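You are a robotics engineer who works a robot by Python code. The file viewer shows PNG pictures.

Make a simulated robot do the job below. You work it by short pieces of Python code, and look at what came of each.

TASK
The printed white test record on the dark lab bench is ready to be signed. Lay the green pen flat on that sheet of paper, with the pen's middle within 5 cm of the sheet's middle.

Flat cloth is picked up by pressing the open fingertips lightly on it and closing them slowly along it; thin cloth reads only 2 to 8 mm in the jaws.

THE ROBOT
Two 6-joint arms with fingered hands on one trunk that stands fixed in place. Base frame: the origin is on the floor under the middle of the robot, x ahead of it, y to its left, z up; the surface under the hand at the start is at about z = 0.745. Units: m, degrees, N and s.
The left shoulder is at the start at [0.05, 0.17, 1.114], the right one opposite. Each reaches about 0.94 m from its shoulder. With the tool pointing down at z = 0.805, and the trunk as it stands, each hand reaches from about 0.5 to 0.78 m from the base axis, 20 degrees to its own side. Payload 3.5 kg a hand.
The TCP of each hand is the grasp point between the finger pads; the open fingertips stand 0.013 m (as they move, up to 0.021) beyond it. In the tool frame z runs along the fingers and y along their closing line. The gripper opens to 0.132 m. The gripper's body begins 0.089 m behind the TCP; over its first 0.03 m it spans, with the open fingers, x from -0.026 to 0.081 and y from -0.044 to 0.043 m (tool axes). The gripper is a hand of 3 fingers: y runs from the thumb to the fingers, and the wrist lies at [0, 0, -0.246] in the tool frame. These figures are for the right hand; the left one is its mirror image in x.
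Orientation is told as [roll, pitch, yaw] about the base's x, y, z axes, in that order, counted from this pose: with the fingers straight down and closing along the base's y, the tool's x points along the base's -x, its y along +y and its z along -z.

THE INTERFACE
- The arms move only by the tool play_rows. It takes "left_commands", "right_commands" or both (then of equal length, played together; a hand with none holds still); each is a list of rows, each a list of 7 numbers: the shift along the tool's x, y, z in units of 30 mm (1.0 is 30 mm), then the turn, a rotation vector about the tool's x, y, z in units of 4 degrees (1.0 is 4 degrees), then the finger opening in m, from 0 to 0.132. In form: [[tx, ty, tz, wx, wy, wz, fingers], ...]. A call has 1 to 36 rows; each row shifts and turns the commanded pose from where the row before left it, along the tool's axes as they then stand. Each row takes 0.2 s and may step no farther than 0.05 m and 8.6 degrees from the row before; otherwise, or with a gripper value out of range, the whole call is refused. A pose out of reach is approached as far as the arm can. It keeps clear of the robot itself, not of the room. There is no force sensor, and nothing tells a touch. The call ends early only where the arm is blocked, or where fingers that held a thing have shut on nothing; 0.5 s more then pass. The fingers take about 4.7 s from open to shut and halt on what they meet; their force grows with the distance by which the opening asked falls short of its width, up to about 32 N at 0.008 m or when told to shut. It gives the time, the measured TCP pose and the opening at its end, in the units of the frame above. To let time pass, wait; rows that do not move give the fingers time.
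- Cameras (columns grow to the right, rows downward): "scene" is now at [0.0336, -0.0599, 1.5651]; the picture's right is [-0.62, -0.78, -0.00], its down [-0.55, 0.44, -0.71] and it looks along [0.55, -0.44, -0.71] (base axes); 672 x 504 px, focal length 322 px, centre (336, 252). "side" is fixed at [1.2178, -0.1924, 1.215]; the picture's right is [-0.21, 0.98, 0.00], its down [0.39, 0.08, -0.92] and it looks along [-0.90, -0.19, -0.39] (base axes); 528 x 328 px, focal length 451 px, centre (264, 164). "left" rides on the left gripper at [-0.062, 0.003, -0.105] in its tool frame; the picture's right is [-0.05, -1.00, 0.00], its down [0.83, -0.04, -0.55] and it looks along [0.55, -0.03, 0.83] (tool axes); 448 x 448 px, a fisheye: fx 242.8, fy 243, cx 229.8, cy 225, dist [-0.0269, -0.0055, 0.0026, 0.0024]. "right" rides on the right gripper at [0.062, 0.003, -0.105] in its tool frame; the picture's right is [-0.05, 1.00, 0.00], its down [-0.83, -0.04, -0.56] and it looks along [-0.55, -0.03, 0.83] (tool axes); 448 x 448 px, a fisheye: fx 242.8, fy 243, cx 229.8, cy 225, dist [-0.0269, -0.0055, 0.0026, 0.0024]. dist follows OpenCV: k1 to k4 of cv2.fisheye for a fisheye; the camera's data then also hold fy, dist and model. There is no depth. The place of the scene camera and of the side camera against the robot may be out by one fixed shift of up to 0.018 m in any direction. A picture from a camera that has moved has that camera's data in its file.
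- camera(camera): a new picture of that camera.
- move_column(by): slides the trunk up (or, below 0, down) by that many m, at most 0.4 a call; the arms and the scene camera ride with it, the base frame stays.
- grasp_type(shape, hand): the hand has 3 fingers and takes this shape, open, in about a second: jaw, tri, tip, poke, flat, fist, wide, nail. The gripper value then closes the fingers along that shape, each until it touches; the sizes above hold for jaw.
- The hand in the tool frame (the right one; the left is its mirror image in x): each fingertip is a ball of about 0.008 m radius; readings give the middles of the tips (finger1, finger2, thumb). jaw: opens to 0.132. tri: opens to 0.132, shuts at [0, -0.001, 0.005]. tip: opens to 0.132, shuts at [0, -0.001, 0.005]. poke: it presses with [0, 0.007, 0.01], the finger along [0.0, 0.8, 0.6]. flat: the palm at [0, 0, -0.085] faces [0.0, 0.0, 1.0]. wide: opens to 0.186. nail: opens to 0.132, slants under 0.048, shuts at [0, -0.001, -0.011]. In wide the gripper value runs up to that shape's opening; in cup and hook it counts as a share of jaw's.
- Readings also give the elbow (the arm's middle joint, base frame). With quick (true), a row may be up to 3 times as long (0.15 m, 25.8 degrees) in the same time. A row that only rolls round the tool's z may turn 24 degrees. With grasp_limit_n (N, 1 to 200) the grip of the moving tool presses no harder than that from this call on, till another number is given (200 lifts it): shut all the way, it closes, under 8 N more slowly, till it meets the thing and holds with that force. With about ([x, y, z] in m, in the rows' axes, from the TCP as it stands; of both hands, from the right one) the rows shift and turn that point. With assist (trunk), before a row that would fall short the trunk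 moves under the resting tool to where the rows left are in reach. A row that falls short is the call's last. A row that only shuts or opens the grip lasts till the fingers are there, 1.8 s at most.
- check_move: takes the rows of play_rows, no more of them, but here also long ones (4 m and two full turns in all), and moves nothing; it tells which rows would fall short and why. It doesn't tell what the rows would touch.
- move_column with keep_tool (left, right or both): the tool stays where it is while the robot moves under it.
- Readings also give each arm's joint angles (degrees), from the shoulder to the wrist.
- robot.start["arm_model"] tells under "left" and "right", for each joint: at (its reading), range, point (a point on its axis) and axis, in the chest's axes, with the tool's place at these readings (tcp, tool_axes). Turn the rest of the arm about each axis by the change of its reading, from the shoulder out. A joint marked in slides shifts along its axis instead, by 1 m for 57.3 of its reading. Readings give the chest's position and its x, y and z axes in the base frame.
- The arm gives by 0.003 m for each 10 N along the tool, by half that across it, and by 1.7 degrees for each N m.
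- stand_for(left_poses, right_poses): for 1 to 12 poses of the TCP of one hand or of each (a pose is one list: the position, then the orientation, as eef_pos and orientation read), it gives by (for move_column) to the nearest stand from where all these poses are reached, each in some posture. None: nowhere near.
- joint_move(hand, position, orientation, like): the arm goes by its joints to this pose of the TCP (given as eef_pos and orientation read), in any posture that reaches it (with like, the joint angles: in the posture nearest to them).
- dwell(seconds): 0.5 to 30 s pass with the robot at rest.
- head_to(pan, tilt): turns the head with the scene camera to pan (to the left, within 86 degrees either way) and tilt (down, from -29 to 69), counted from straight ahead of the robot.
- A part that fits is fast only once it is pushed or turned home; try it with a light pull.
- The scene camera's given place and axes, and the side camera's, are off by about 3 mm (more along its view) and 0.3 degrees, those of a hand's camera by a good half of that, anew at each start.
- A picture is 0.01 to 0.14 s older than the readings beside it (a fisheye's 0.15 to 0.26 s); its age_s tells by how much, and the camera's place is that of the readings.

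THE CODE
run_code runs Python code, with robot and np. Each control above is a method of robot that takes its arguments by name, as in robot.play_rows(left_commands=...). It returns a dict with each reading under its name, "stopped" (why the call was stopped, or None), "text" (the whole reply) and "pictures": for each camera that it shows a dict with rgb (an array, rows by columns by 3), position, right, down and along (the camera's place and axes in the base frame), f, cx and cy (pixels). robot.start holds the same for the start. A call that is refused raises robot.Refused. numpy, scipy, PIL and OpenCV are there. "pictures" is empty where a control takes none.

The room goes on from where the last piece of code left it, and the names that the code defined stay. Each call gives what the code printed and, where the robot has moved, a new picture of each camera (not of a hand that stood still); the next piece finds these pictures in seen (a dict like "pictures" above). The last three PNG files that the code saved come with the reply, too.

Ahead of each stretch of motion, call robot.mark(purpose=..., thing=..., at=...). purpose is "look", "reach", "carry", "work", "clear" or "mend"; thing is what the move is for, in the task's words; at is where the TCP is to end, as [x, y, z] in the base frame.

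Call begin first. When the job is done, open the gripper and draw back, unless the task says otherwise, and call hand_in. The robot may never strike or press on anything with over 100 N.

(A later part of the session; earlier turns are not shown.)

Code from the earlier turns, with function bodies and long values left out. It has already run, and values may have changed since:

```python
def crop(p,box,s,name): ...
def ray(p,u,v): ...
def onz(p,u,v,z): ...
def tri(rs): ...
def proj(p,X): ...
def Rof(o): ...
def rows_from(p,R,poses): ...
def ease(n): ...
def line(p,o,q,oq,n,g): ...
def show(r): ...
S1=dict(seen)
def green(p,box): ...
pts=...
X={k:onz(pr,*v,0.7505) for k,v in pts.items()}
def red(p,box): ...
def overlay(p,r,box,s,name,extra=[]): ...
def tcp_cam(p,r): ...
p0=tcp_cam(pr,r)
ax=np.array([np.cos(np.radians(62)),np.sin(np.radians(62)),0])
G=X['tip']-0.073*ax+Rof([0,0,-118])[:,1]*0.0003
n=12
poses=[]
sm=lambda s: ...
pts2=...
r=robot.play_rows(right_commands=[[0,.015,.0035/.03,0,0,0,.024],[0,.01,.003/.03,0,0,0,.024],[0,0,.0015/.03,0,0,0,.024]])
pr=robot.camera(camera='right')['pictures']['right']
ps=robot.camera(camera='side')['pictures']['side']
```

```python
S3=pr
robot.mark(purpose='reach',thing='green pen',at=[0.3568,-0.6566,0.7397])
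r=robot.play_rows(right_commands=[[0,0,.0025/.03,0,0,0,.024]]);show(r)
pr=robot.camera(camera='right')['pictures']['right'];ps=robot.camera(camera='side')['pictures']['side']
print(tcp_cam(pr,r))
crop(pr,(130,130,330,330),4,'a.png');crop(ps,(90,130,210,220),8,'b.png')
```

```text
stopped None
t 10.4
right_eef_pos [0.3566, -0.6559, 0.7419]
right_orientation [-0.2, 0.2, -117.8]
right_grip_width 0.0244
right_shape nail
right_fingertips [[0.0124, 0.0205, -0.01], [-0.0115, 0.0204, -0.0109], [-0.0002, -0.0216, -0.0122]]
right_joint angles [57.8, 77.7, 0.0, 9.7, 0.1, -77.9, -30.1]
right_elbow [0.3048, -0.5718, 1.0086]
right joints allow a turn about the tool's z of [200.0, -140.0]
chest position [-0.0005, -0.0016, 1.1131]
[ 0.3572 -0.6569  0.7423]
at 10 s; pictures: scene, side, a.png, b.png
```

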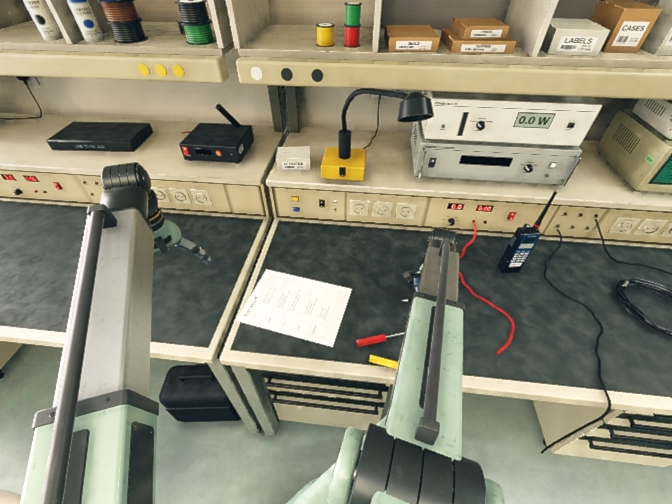

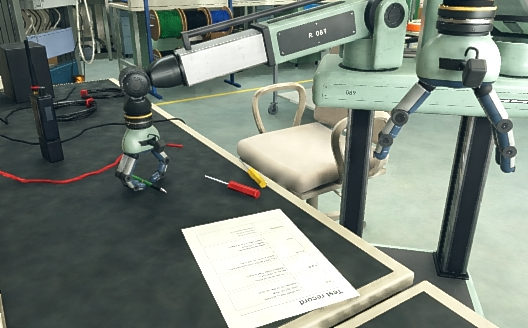

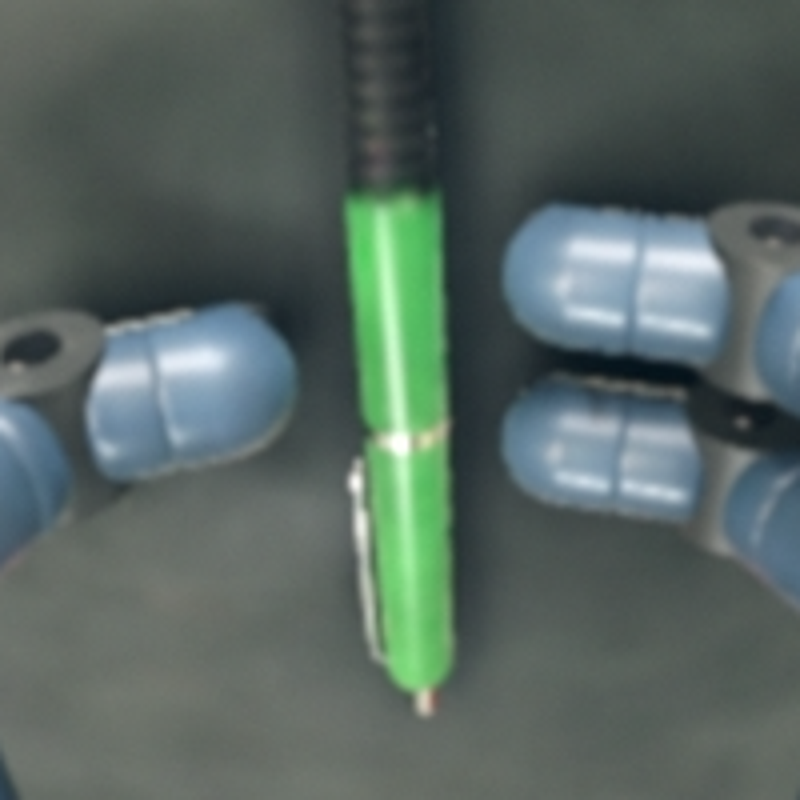

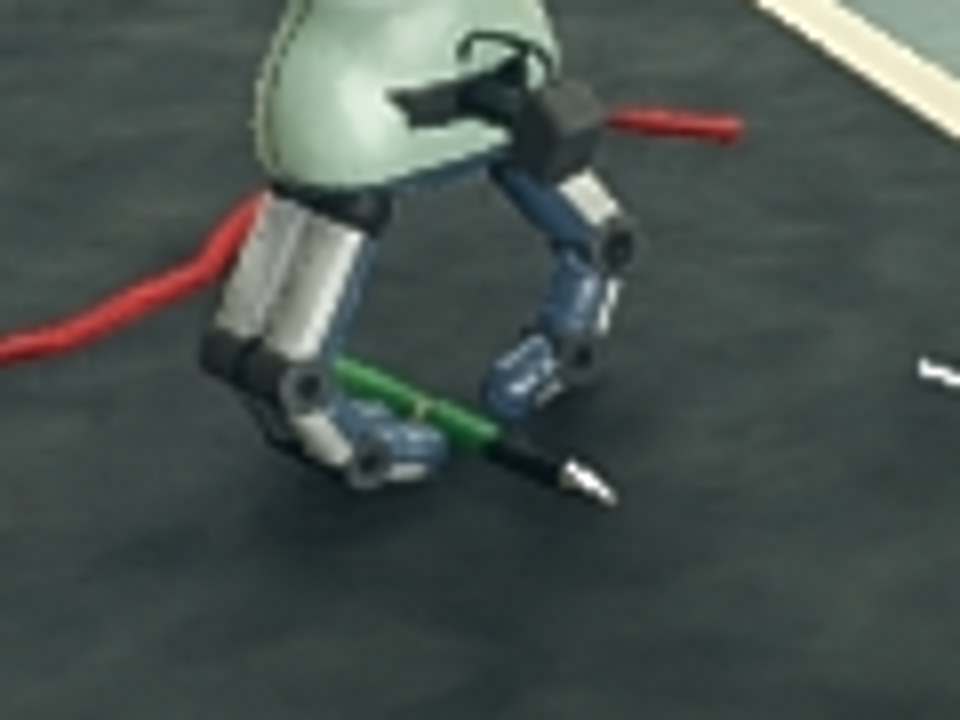

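```python
robot.mark(purpose='reach',thing='green pen',at=[0.3568,-0.6562,0.742])
r=robot.play_rows(right_commands=[[0,0,0,0,0,0,0]],grasp_limit_n=5);show(r)
pr=robot.camera(camera='right')['pictures']['right'];ps=robot.camera(camera='side')['pictures']['side']
print(tcp_cam(pr,r))
crop(pr,(130,130,330,330),4,'a.png');crop(ps,(90,130,210,220),8,'b.png')
```

```text
stopped None
t 12.2
right_eef_pos [0.3563, -0.6558, 0.7404]
right_orientation [-0.2, 0.3, -117.8]
right_grip_width 0.0052
right_shape nail
right_fingertips [[0.0116, 0.0071, -0.0115], [-0.0121, 0.0073, -0.0117], [0.0004, -0.0153, -0.0123]]
right_joint angles [57.8, 77.7, 0.0, 9.7, 0.1, -77.9, -30.1]
right_elbow [0.3028, -0.5742, 1.0099]
right joints allow a turn about the tool's z of [200.0, -140.0]
chest position [-0.0006, -0.0014, 1.1131]
[ 0.357  -0.6551  0.7411]
at 12 s; pictures: scene, right, side, a.png, b.png
```

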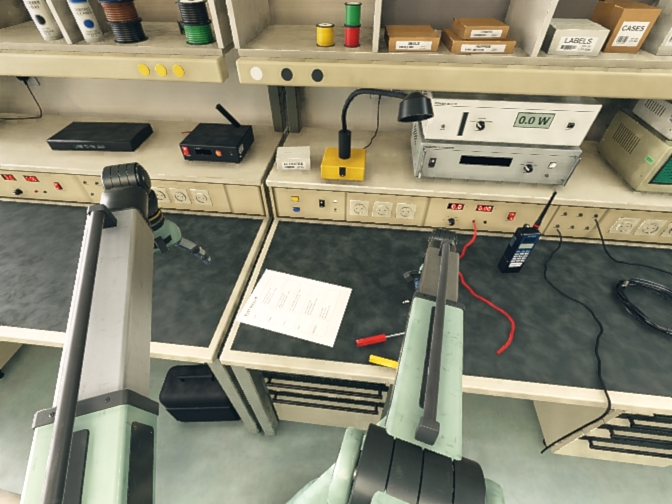

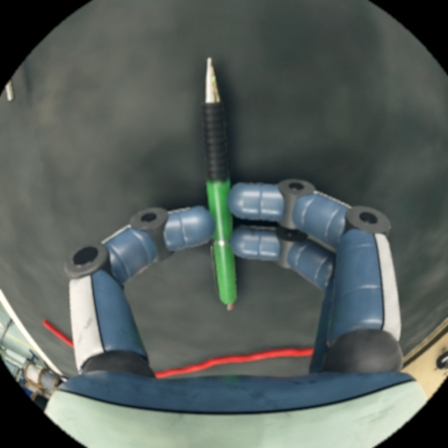

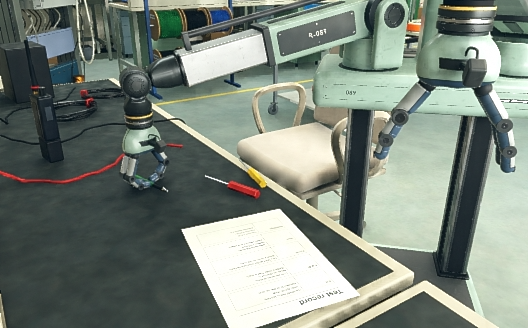

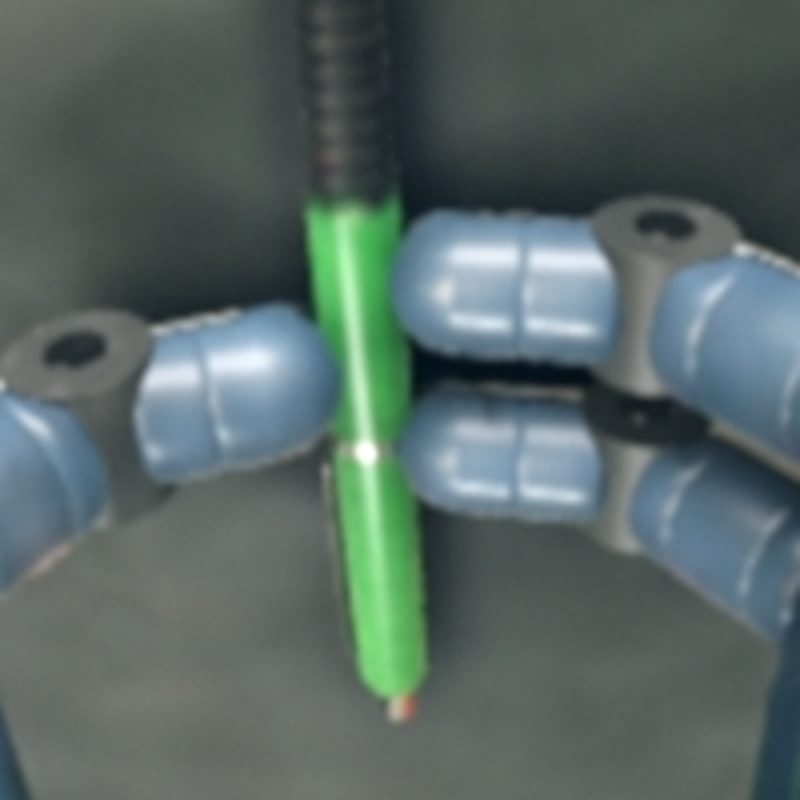

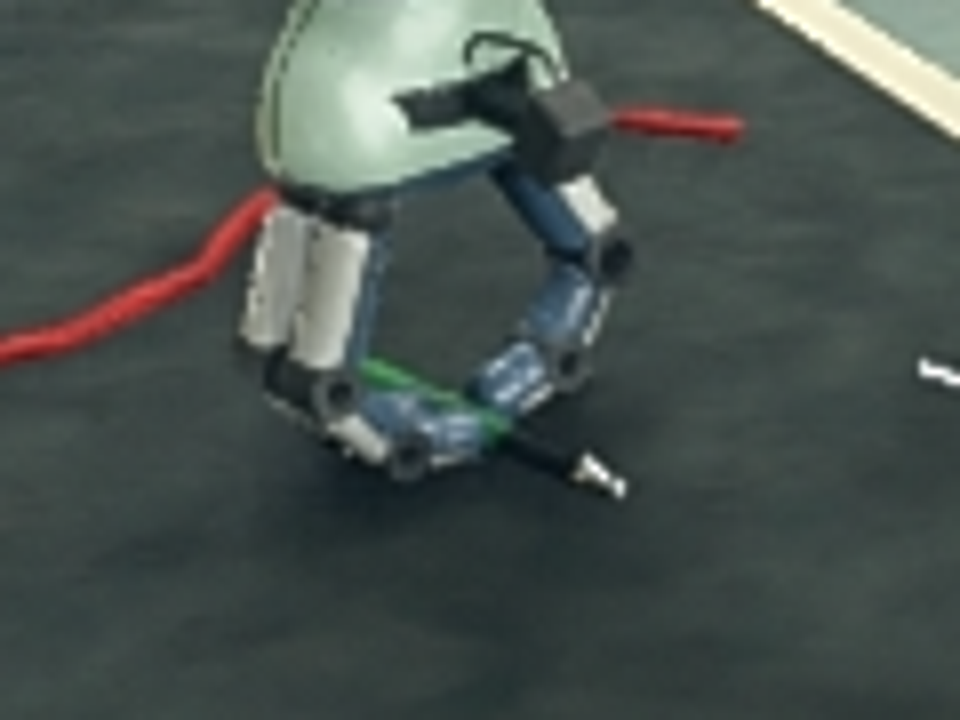

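```python
S4=pr
robot.mark(purpose='carry',thing='green pen',at=[0.588,-0.332,0.743])
r=robot.play_rows(right_commands=[[0,0,-d/.03,0,0,0,0] for d in (.003,.006,.008,.008)]);show(r)
pr=robot.camera(camera='right')['pictures']['right'];ps=robot.camera(camera='side')['pictures']['side']
print(tcp_cam(pr,r))
crop(pr,(130,130,330,330),4,'a.png');crop(ps,(90,120,210,210),8,'b.png')
```

```text
stopped None
t 13.5
right_eef_pos [0.3582, -0.6559, 0.7637]
right_orientation [-0.3, 0.3, -117.8]
right_grip_width 0.0045
right_shape nail
right_fingertips [[0.0116, 0.0071, -0.0115], [-0.0117, 0.0063, -0.0107], [0.0, -0.0153, -0.0124]]
right_joint angles [57.6, 79.8, 0.0, 9.4, 0.1, -80.1, -29.9]
right_elbow [0.3039, -0.5728, 1.0285]
right joints allow a turn about the tool's z of [200.0, -140.0]
chest position [-0.0004, -0.0018, 1.113]
[ 0.3586 -0.6568  0.7632]
at 14 s; pictures: scene, right, side, a.png, b.png
```

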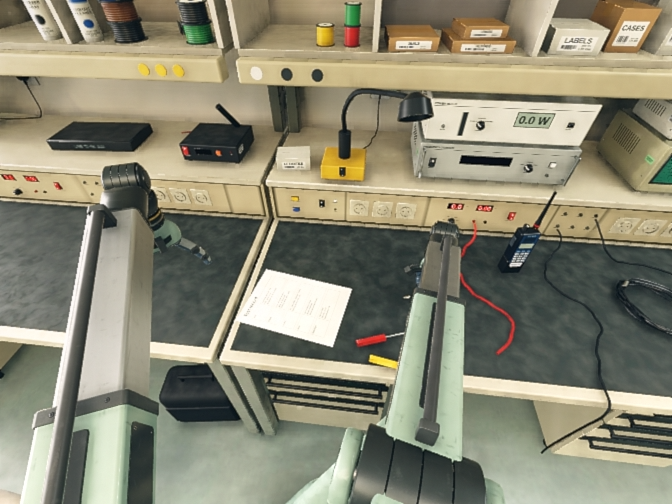

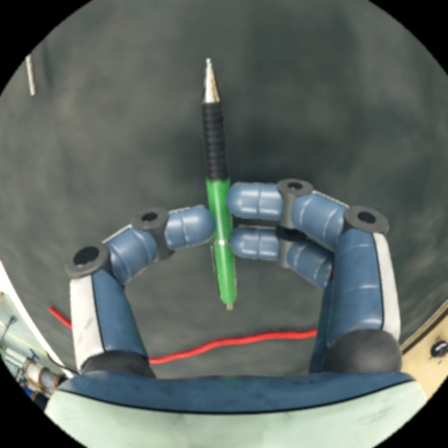

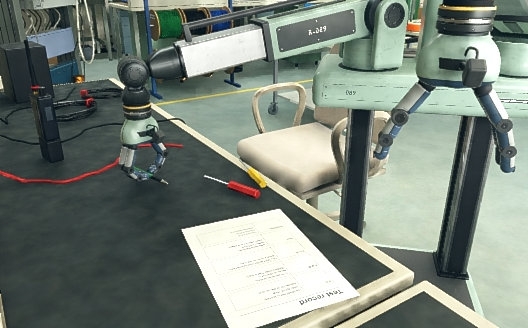

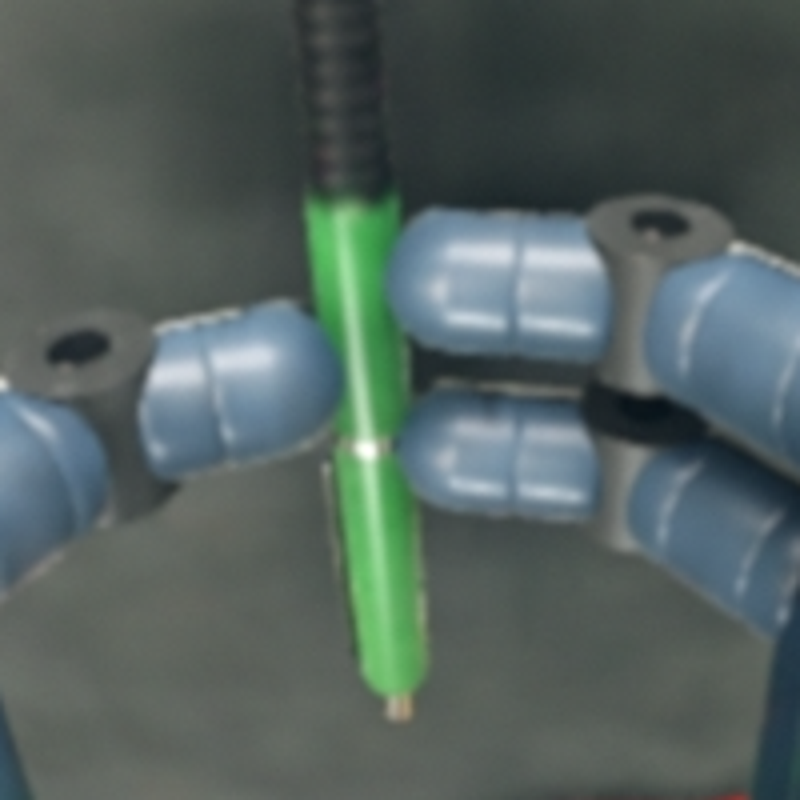

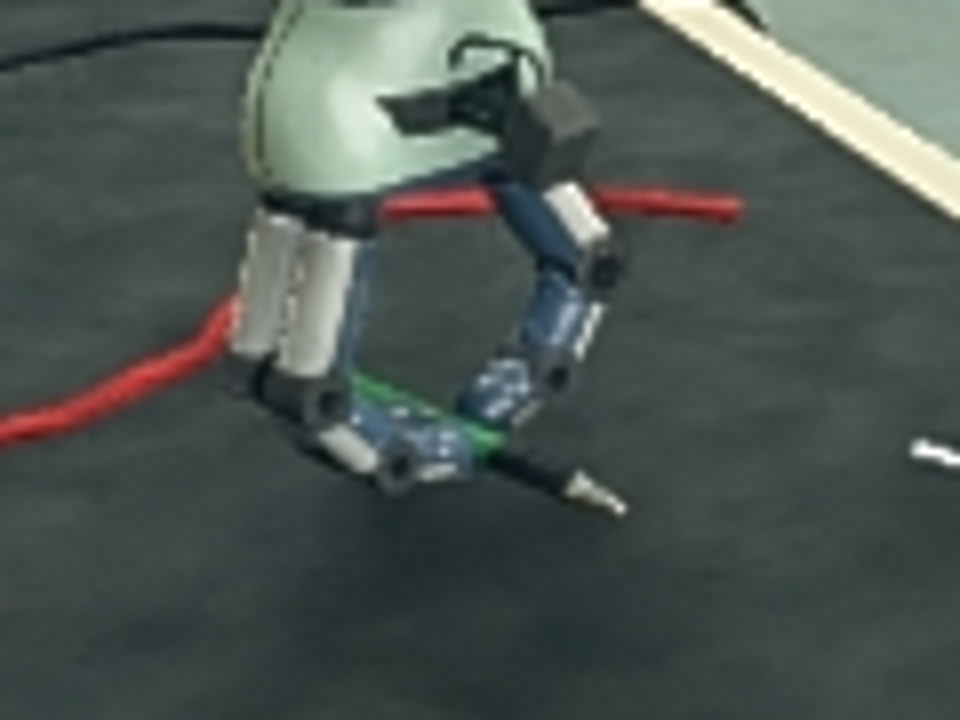

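```python
p0=np.array([0.3584,-0.6563,0.7635]);T=np.array([0.590,-0.3355,0.752])
n=20;poses=[]
for i in range(1,n+1):
    s=i/n;h=sm(s/0.92)
    z=p0[2]+(0.795-p0[2])*sm(s/0.35)+(T[2]-0.795)*sm((s-0.58)/0.42)
    poses.append(([*(p0+(T-p0)*h)[:2],z],Rof([0,0,-118]),0))
robot.mark(purpose='carry',thing='green pen',at=[0.590,-0.3355,0.742])
r=robot.play_rows(right_commands=rows_from(p0,Rof([0,0,-118]),poses));show(r)
pr=robot.camera(camera='right')['pictures']['right'];ps=robot.camera(camera='side')['pictures']['side']
print(tcp_cam(pr,r))
crop(pr,(130,130,330,330),4,'a.png');crop(ps,(170,190,370,328),5,'b.png')
```

```text
stopped None
t 17.9
right_eef_pos [0.5888, -0.3344, 0.7521]
right_orientation [-0.2, 0.3, -118.1]
right_grip_width 0.0035
right_shape nail
right_fingertips [[0.0116, 0.0071, -0.0115], [-0.0117, 0.0063, -0.0107], [0.0, -0.0153, -0.0124]]
right_joint angles [17.0, 78.6, 0.0, 8.9, 0.2, -78.7, 11.1]
right_elbow [0.4947, -0.3065, 1.0229]
right joints allow a turn about the tool's z of [160.0, -180.0]
chest position [-0.0002, -0.0013, 1.113]
[ 0.5889 -0.3346  0.7526]
at 18 s; pictures: scene, right, side, a.png, b.png
```

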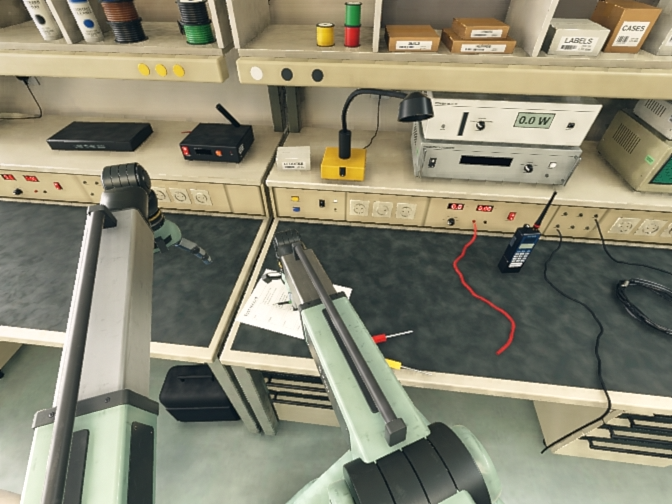

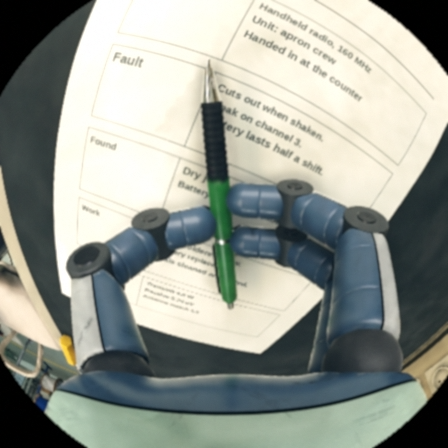

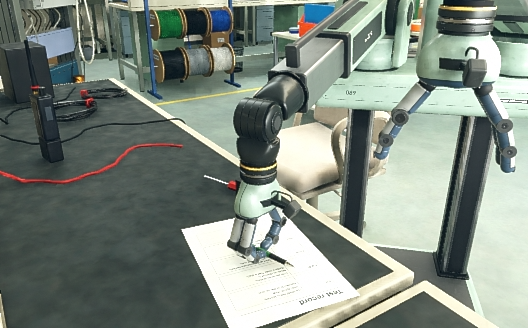

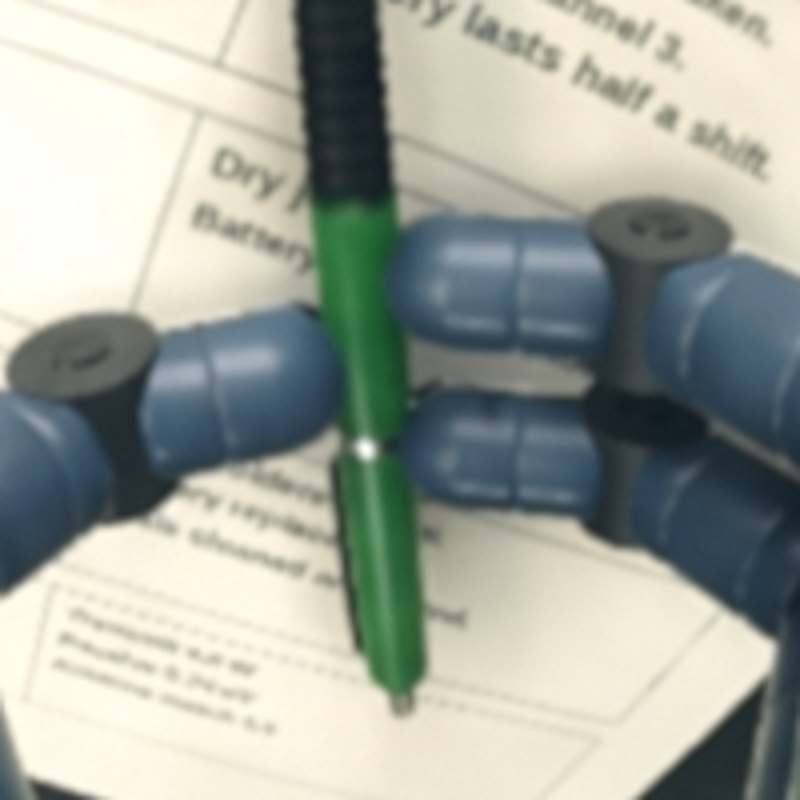

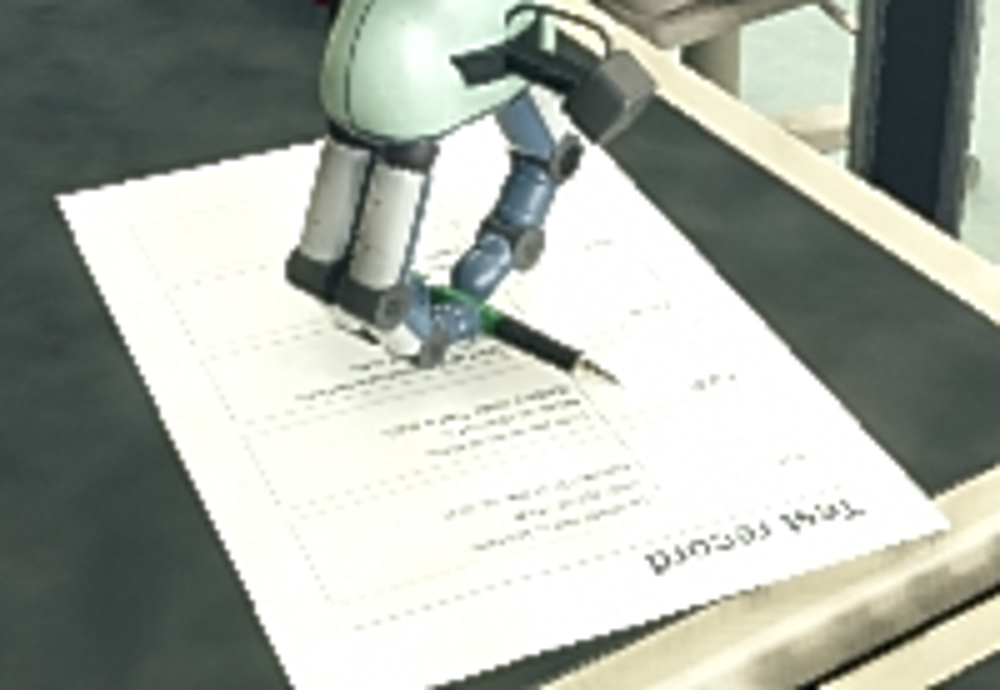

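```python
S5=pr
robot.mark(purpose='carry',thing='green pen',at=[0.589,-0.335,0.742])
r=robot.play_rows(right_commands=[[0,0,d/.03,0,0,0,0] for d in (.003,.0035,.0025,.0012)]);show(r)
pr=robot.camera(camera='right')['pictures']['right'];ps=robot.camera(camera='side')['pictures']['side']
print(tcp_cam(pr,r))
crop(pr,(130,130,330,330),4,'a.png');crop(ps,(210,210,310,290),9,'b.png')
```

```text
stopped None
t 19.0
right_eef_pos [0.5888, -0.3352, 0.7425]
right_orientation [-0.2, 0.3, -118.1]
right_grip_width 0.0035
right_shape nail
right_fingertips [[0.0116, 0.0071, -0.0115], [-0.0117, 0.0063, -0.0107], [0.0, -0.0153, -0.0124]]
right_joint angles [17.1, 77.5, 0.0, 9.0, 0.2, -77.7, 11.0]
right_elbow [0.4974, -0.3062, 1.0128]
right joints allow a turn about the tool's z of [160.0, -180.0]
chest position [-0.0002, -0.0013, 1.113]
[ 0.5898 -0.3357  0.7416]
at 19 s; pictures: scene, right, side, a.png, b.png
```

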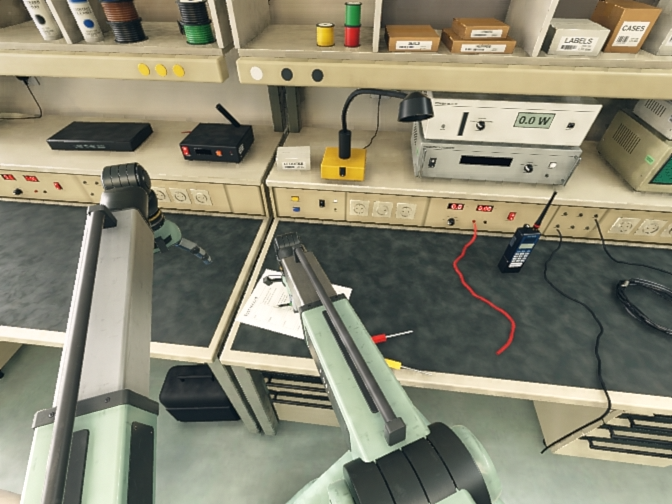

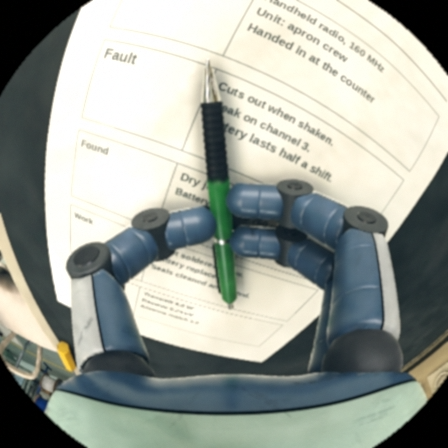

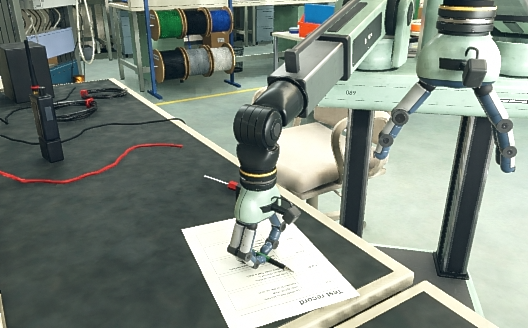

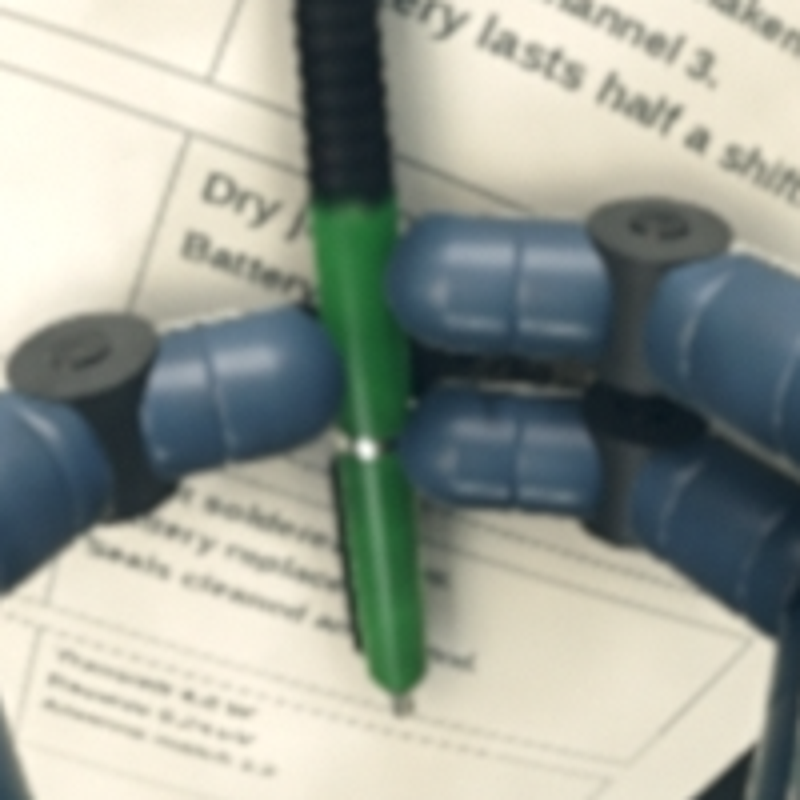

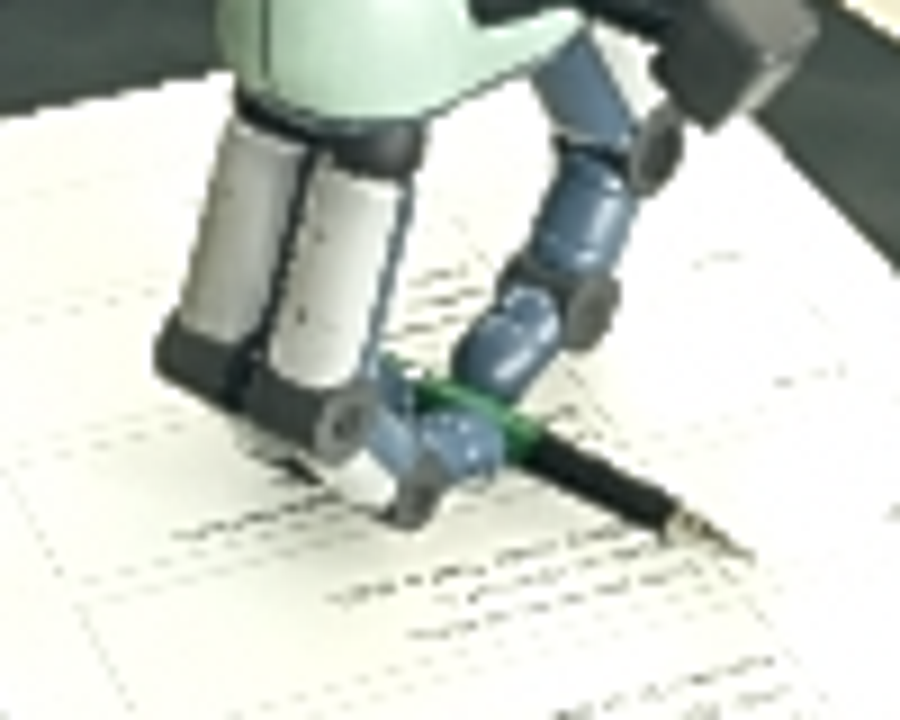

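```python
robot.mark(purpose='clear',thing='green pen',at=[0.589,-0.335,0.882])
rows=[[0,0,0,0,0,0,0.016],[0,0,-.0005/.03,0,0,0,0.022],[0,0,-.0008/.03,0,0,0,0.028],[0,0,-.001/.03,0,0,0,0.028]]
zs=np.r_[0,ease(12)]*0.138
g=0.028
for a_,b_ in zip(zs[:-1],zs[1:]):
    if a_>0.02: g+=0.0056
    rows.append([0,0,-(b_-a_)/.03,0,0,0,g])
r=robot.play_rows(right_commands=rows);show(r)
pr=robot.camera(camera='right')['pictures']['right'];ps=robot.camera(camera='side')['pictures']['side']
crop(pr,(100,0,380,280),4,'a.png');crop(ps,(170,190,370,328),5,'b.png')
```

```text
stopped None
t 24.0
right_eef_pos [0.5911, -0.3352, 0.8832]
right_orientation [-0.2, 0.3, -118.1]
right_grip_width 0.0777
right_shape nail
right_fingertips [[0.0116, 0.0474, 0.005], [-0.0114, 0.0473, 0.0048], [0.0004, -0.048, 0.0047]]
right_joint angles [17.0, 91.5, 0.0, 8.3, 0.2, -91.6, 11.2]
right_elbow [0.4966, -0.3032, 1.1283]
right joints allow a turn about the tool's z of [160.0, -180.0]
chest position [-0.0002, -0.0013, 1.113]
at 24 s; pictures: scene, right, side, a.png, b.png
```

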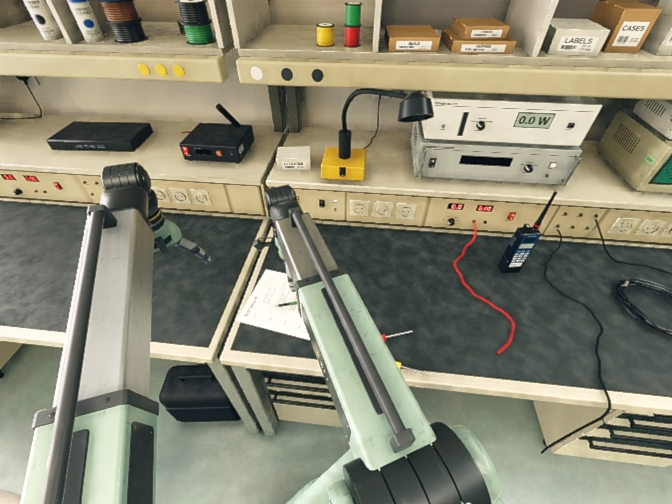

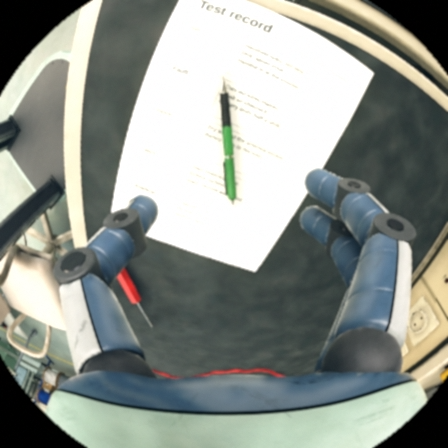

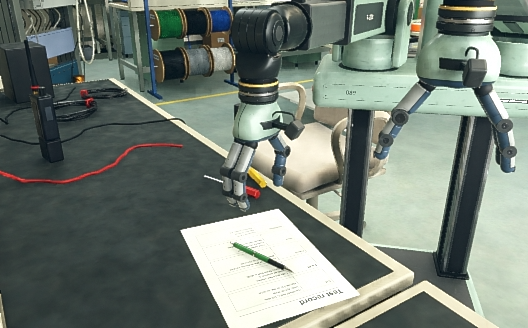

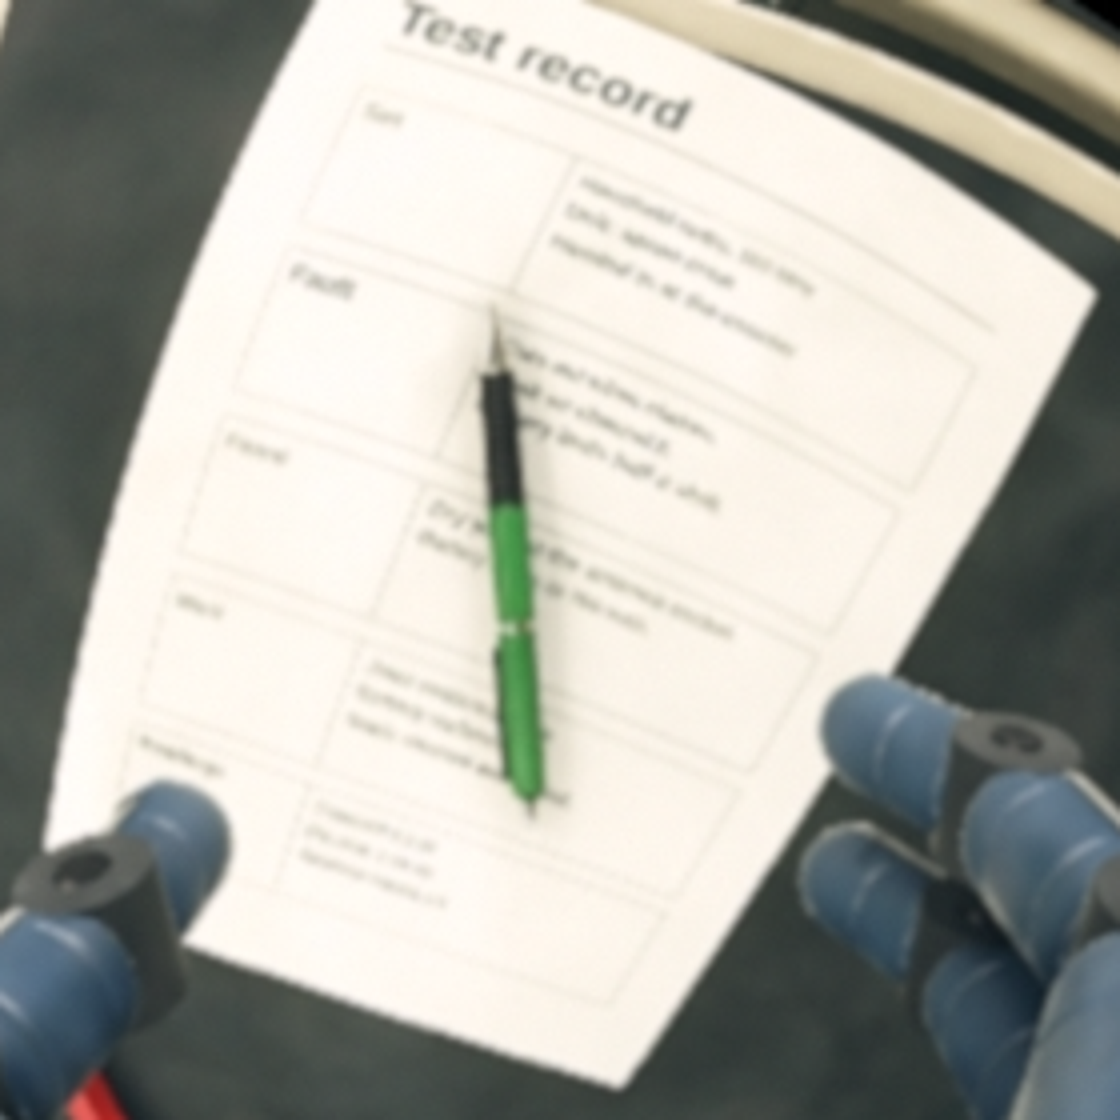

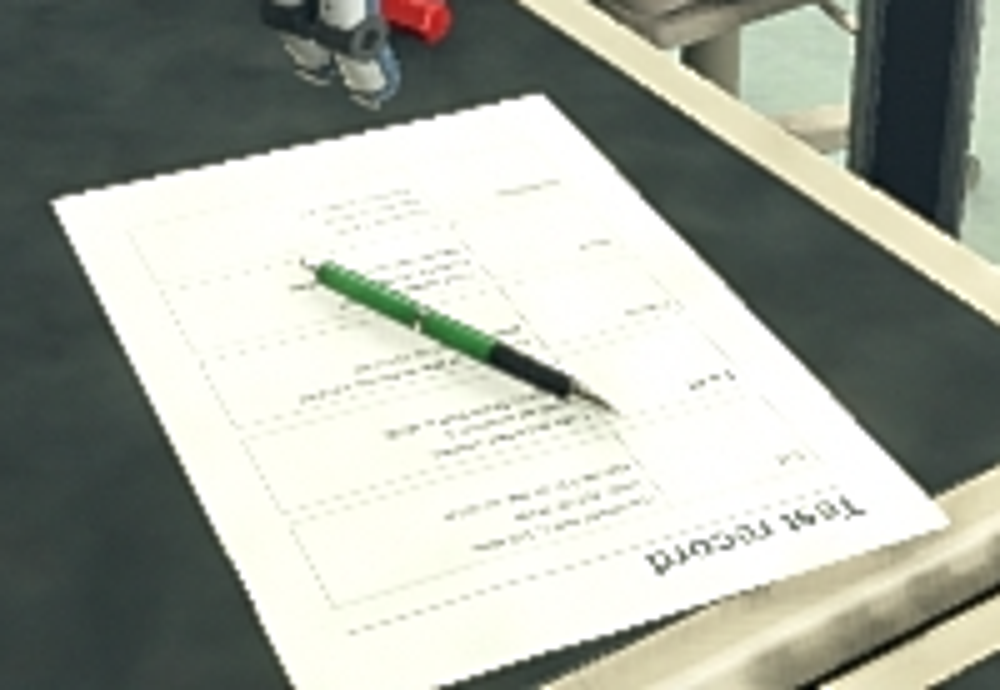

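```python
pm=(onz(pr,100+493/4-.5,305/4-.5,.75)+onz(pr,100+533/4-.5,820/4-.5,.75))/2
TR=onz(pr,100+1098/4-.5,293/4-.5,.7445);BR=onz(pr,100+623/4-.5,1090/4-.5,.7445)
e=(TR-BR)/np.linalg.norm(TR-BR);c=(TR+BR)/2+0.105*np.array([-e[1],e[0],0])
print(pm,c,TR,BR,np.linalg.norm((pm-c)[:2]))
f=lambda u,v,z:onz(ps,170+u/5,190+v/5,z)
print(np.linalg.norm(((f(302,260,.75)+f(618,410,.75))/2-(f(52,201,.7445)+f(950,524,.7445))/2)[:2]))
import time;time.sleep(2)
p2=robot.camera(camera='right')['pictures']['right']
for p in (pr,p2):
    u,v=green(p,(200,100,260,220));print(u.mean(),v.mean())
```

```text
[ 0.5896 -0.3328  0.75  ] [ 0.5891 -0.3334  0.7445] [ 0.7714 -0.3322  0.7445] [ 0.5289 -0.5055  0.7445] 0.0007956573102607792
0.0003887705655049149
228.74471830985917 161.3468309859155
228.69505962521293 161.29131175468484
at 24 s; pictures: none, as the robot has not moved
```

Request:
hand_in()

```text
Handed in.
```

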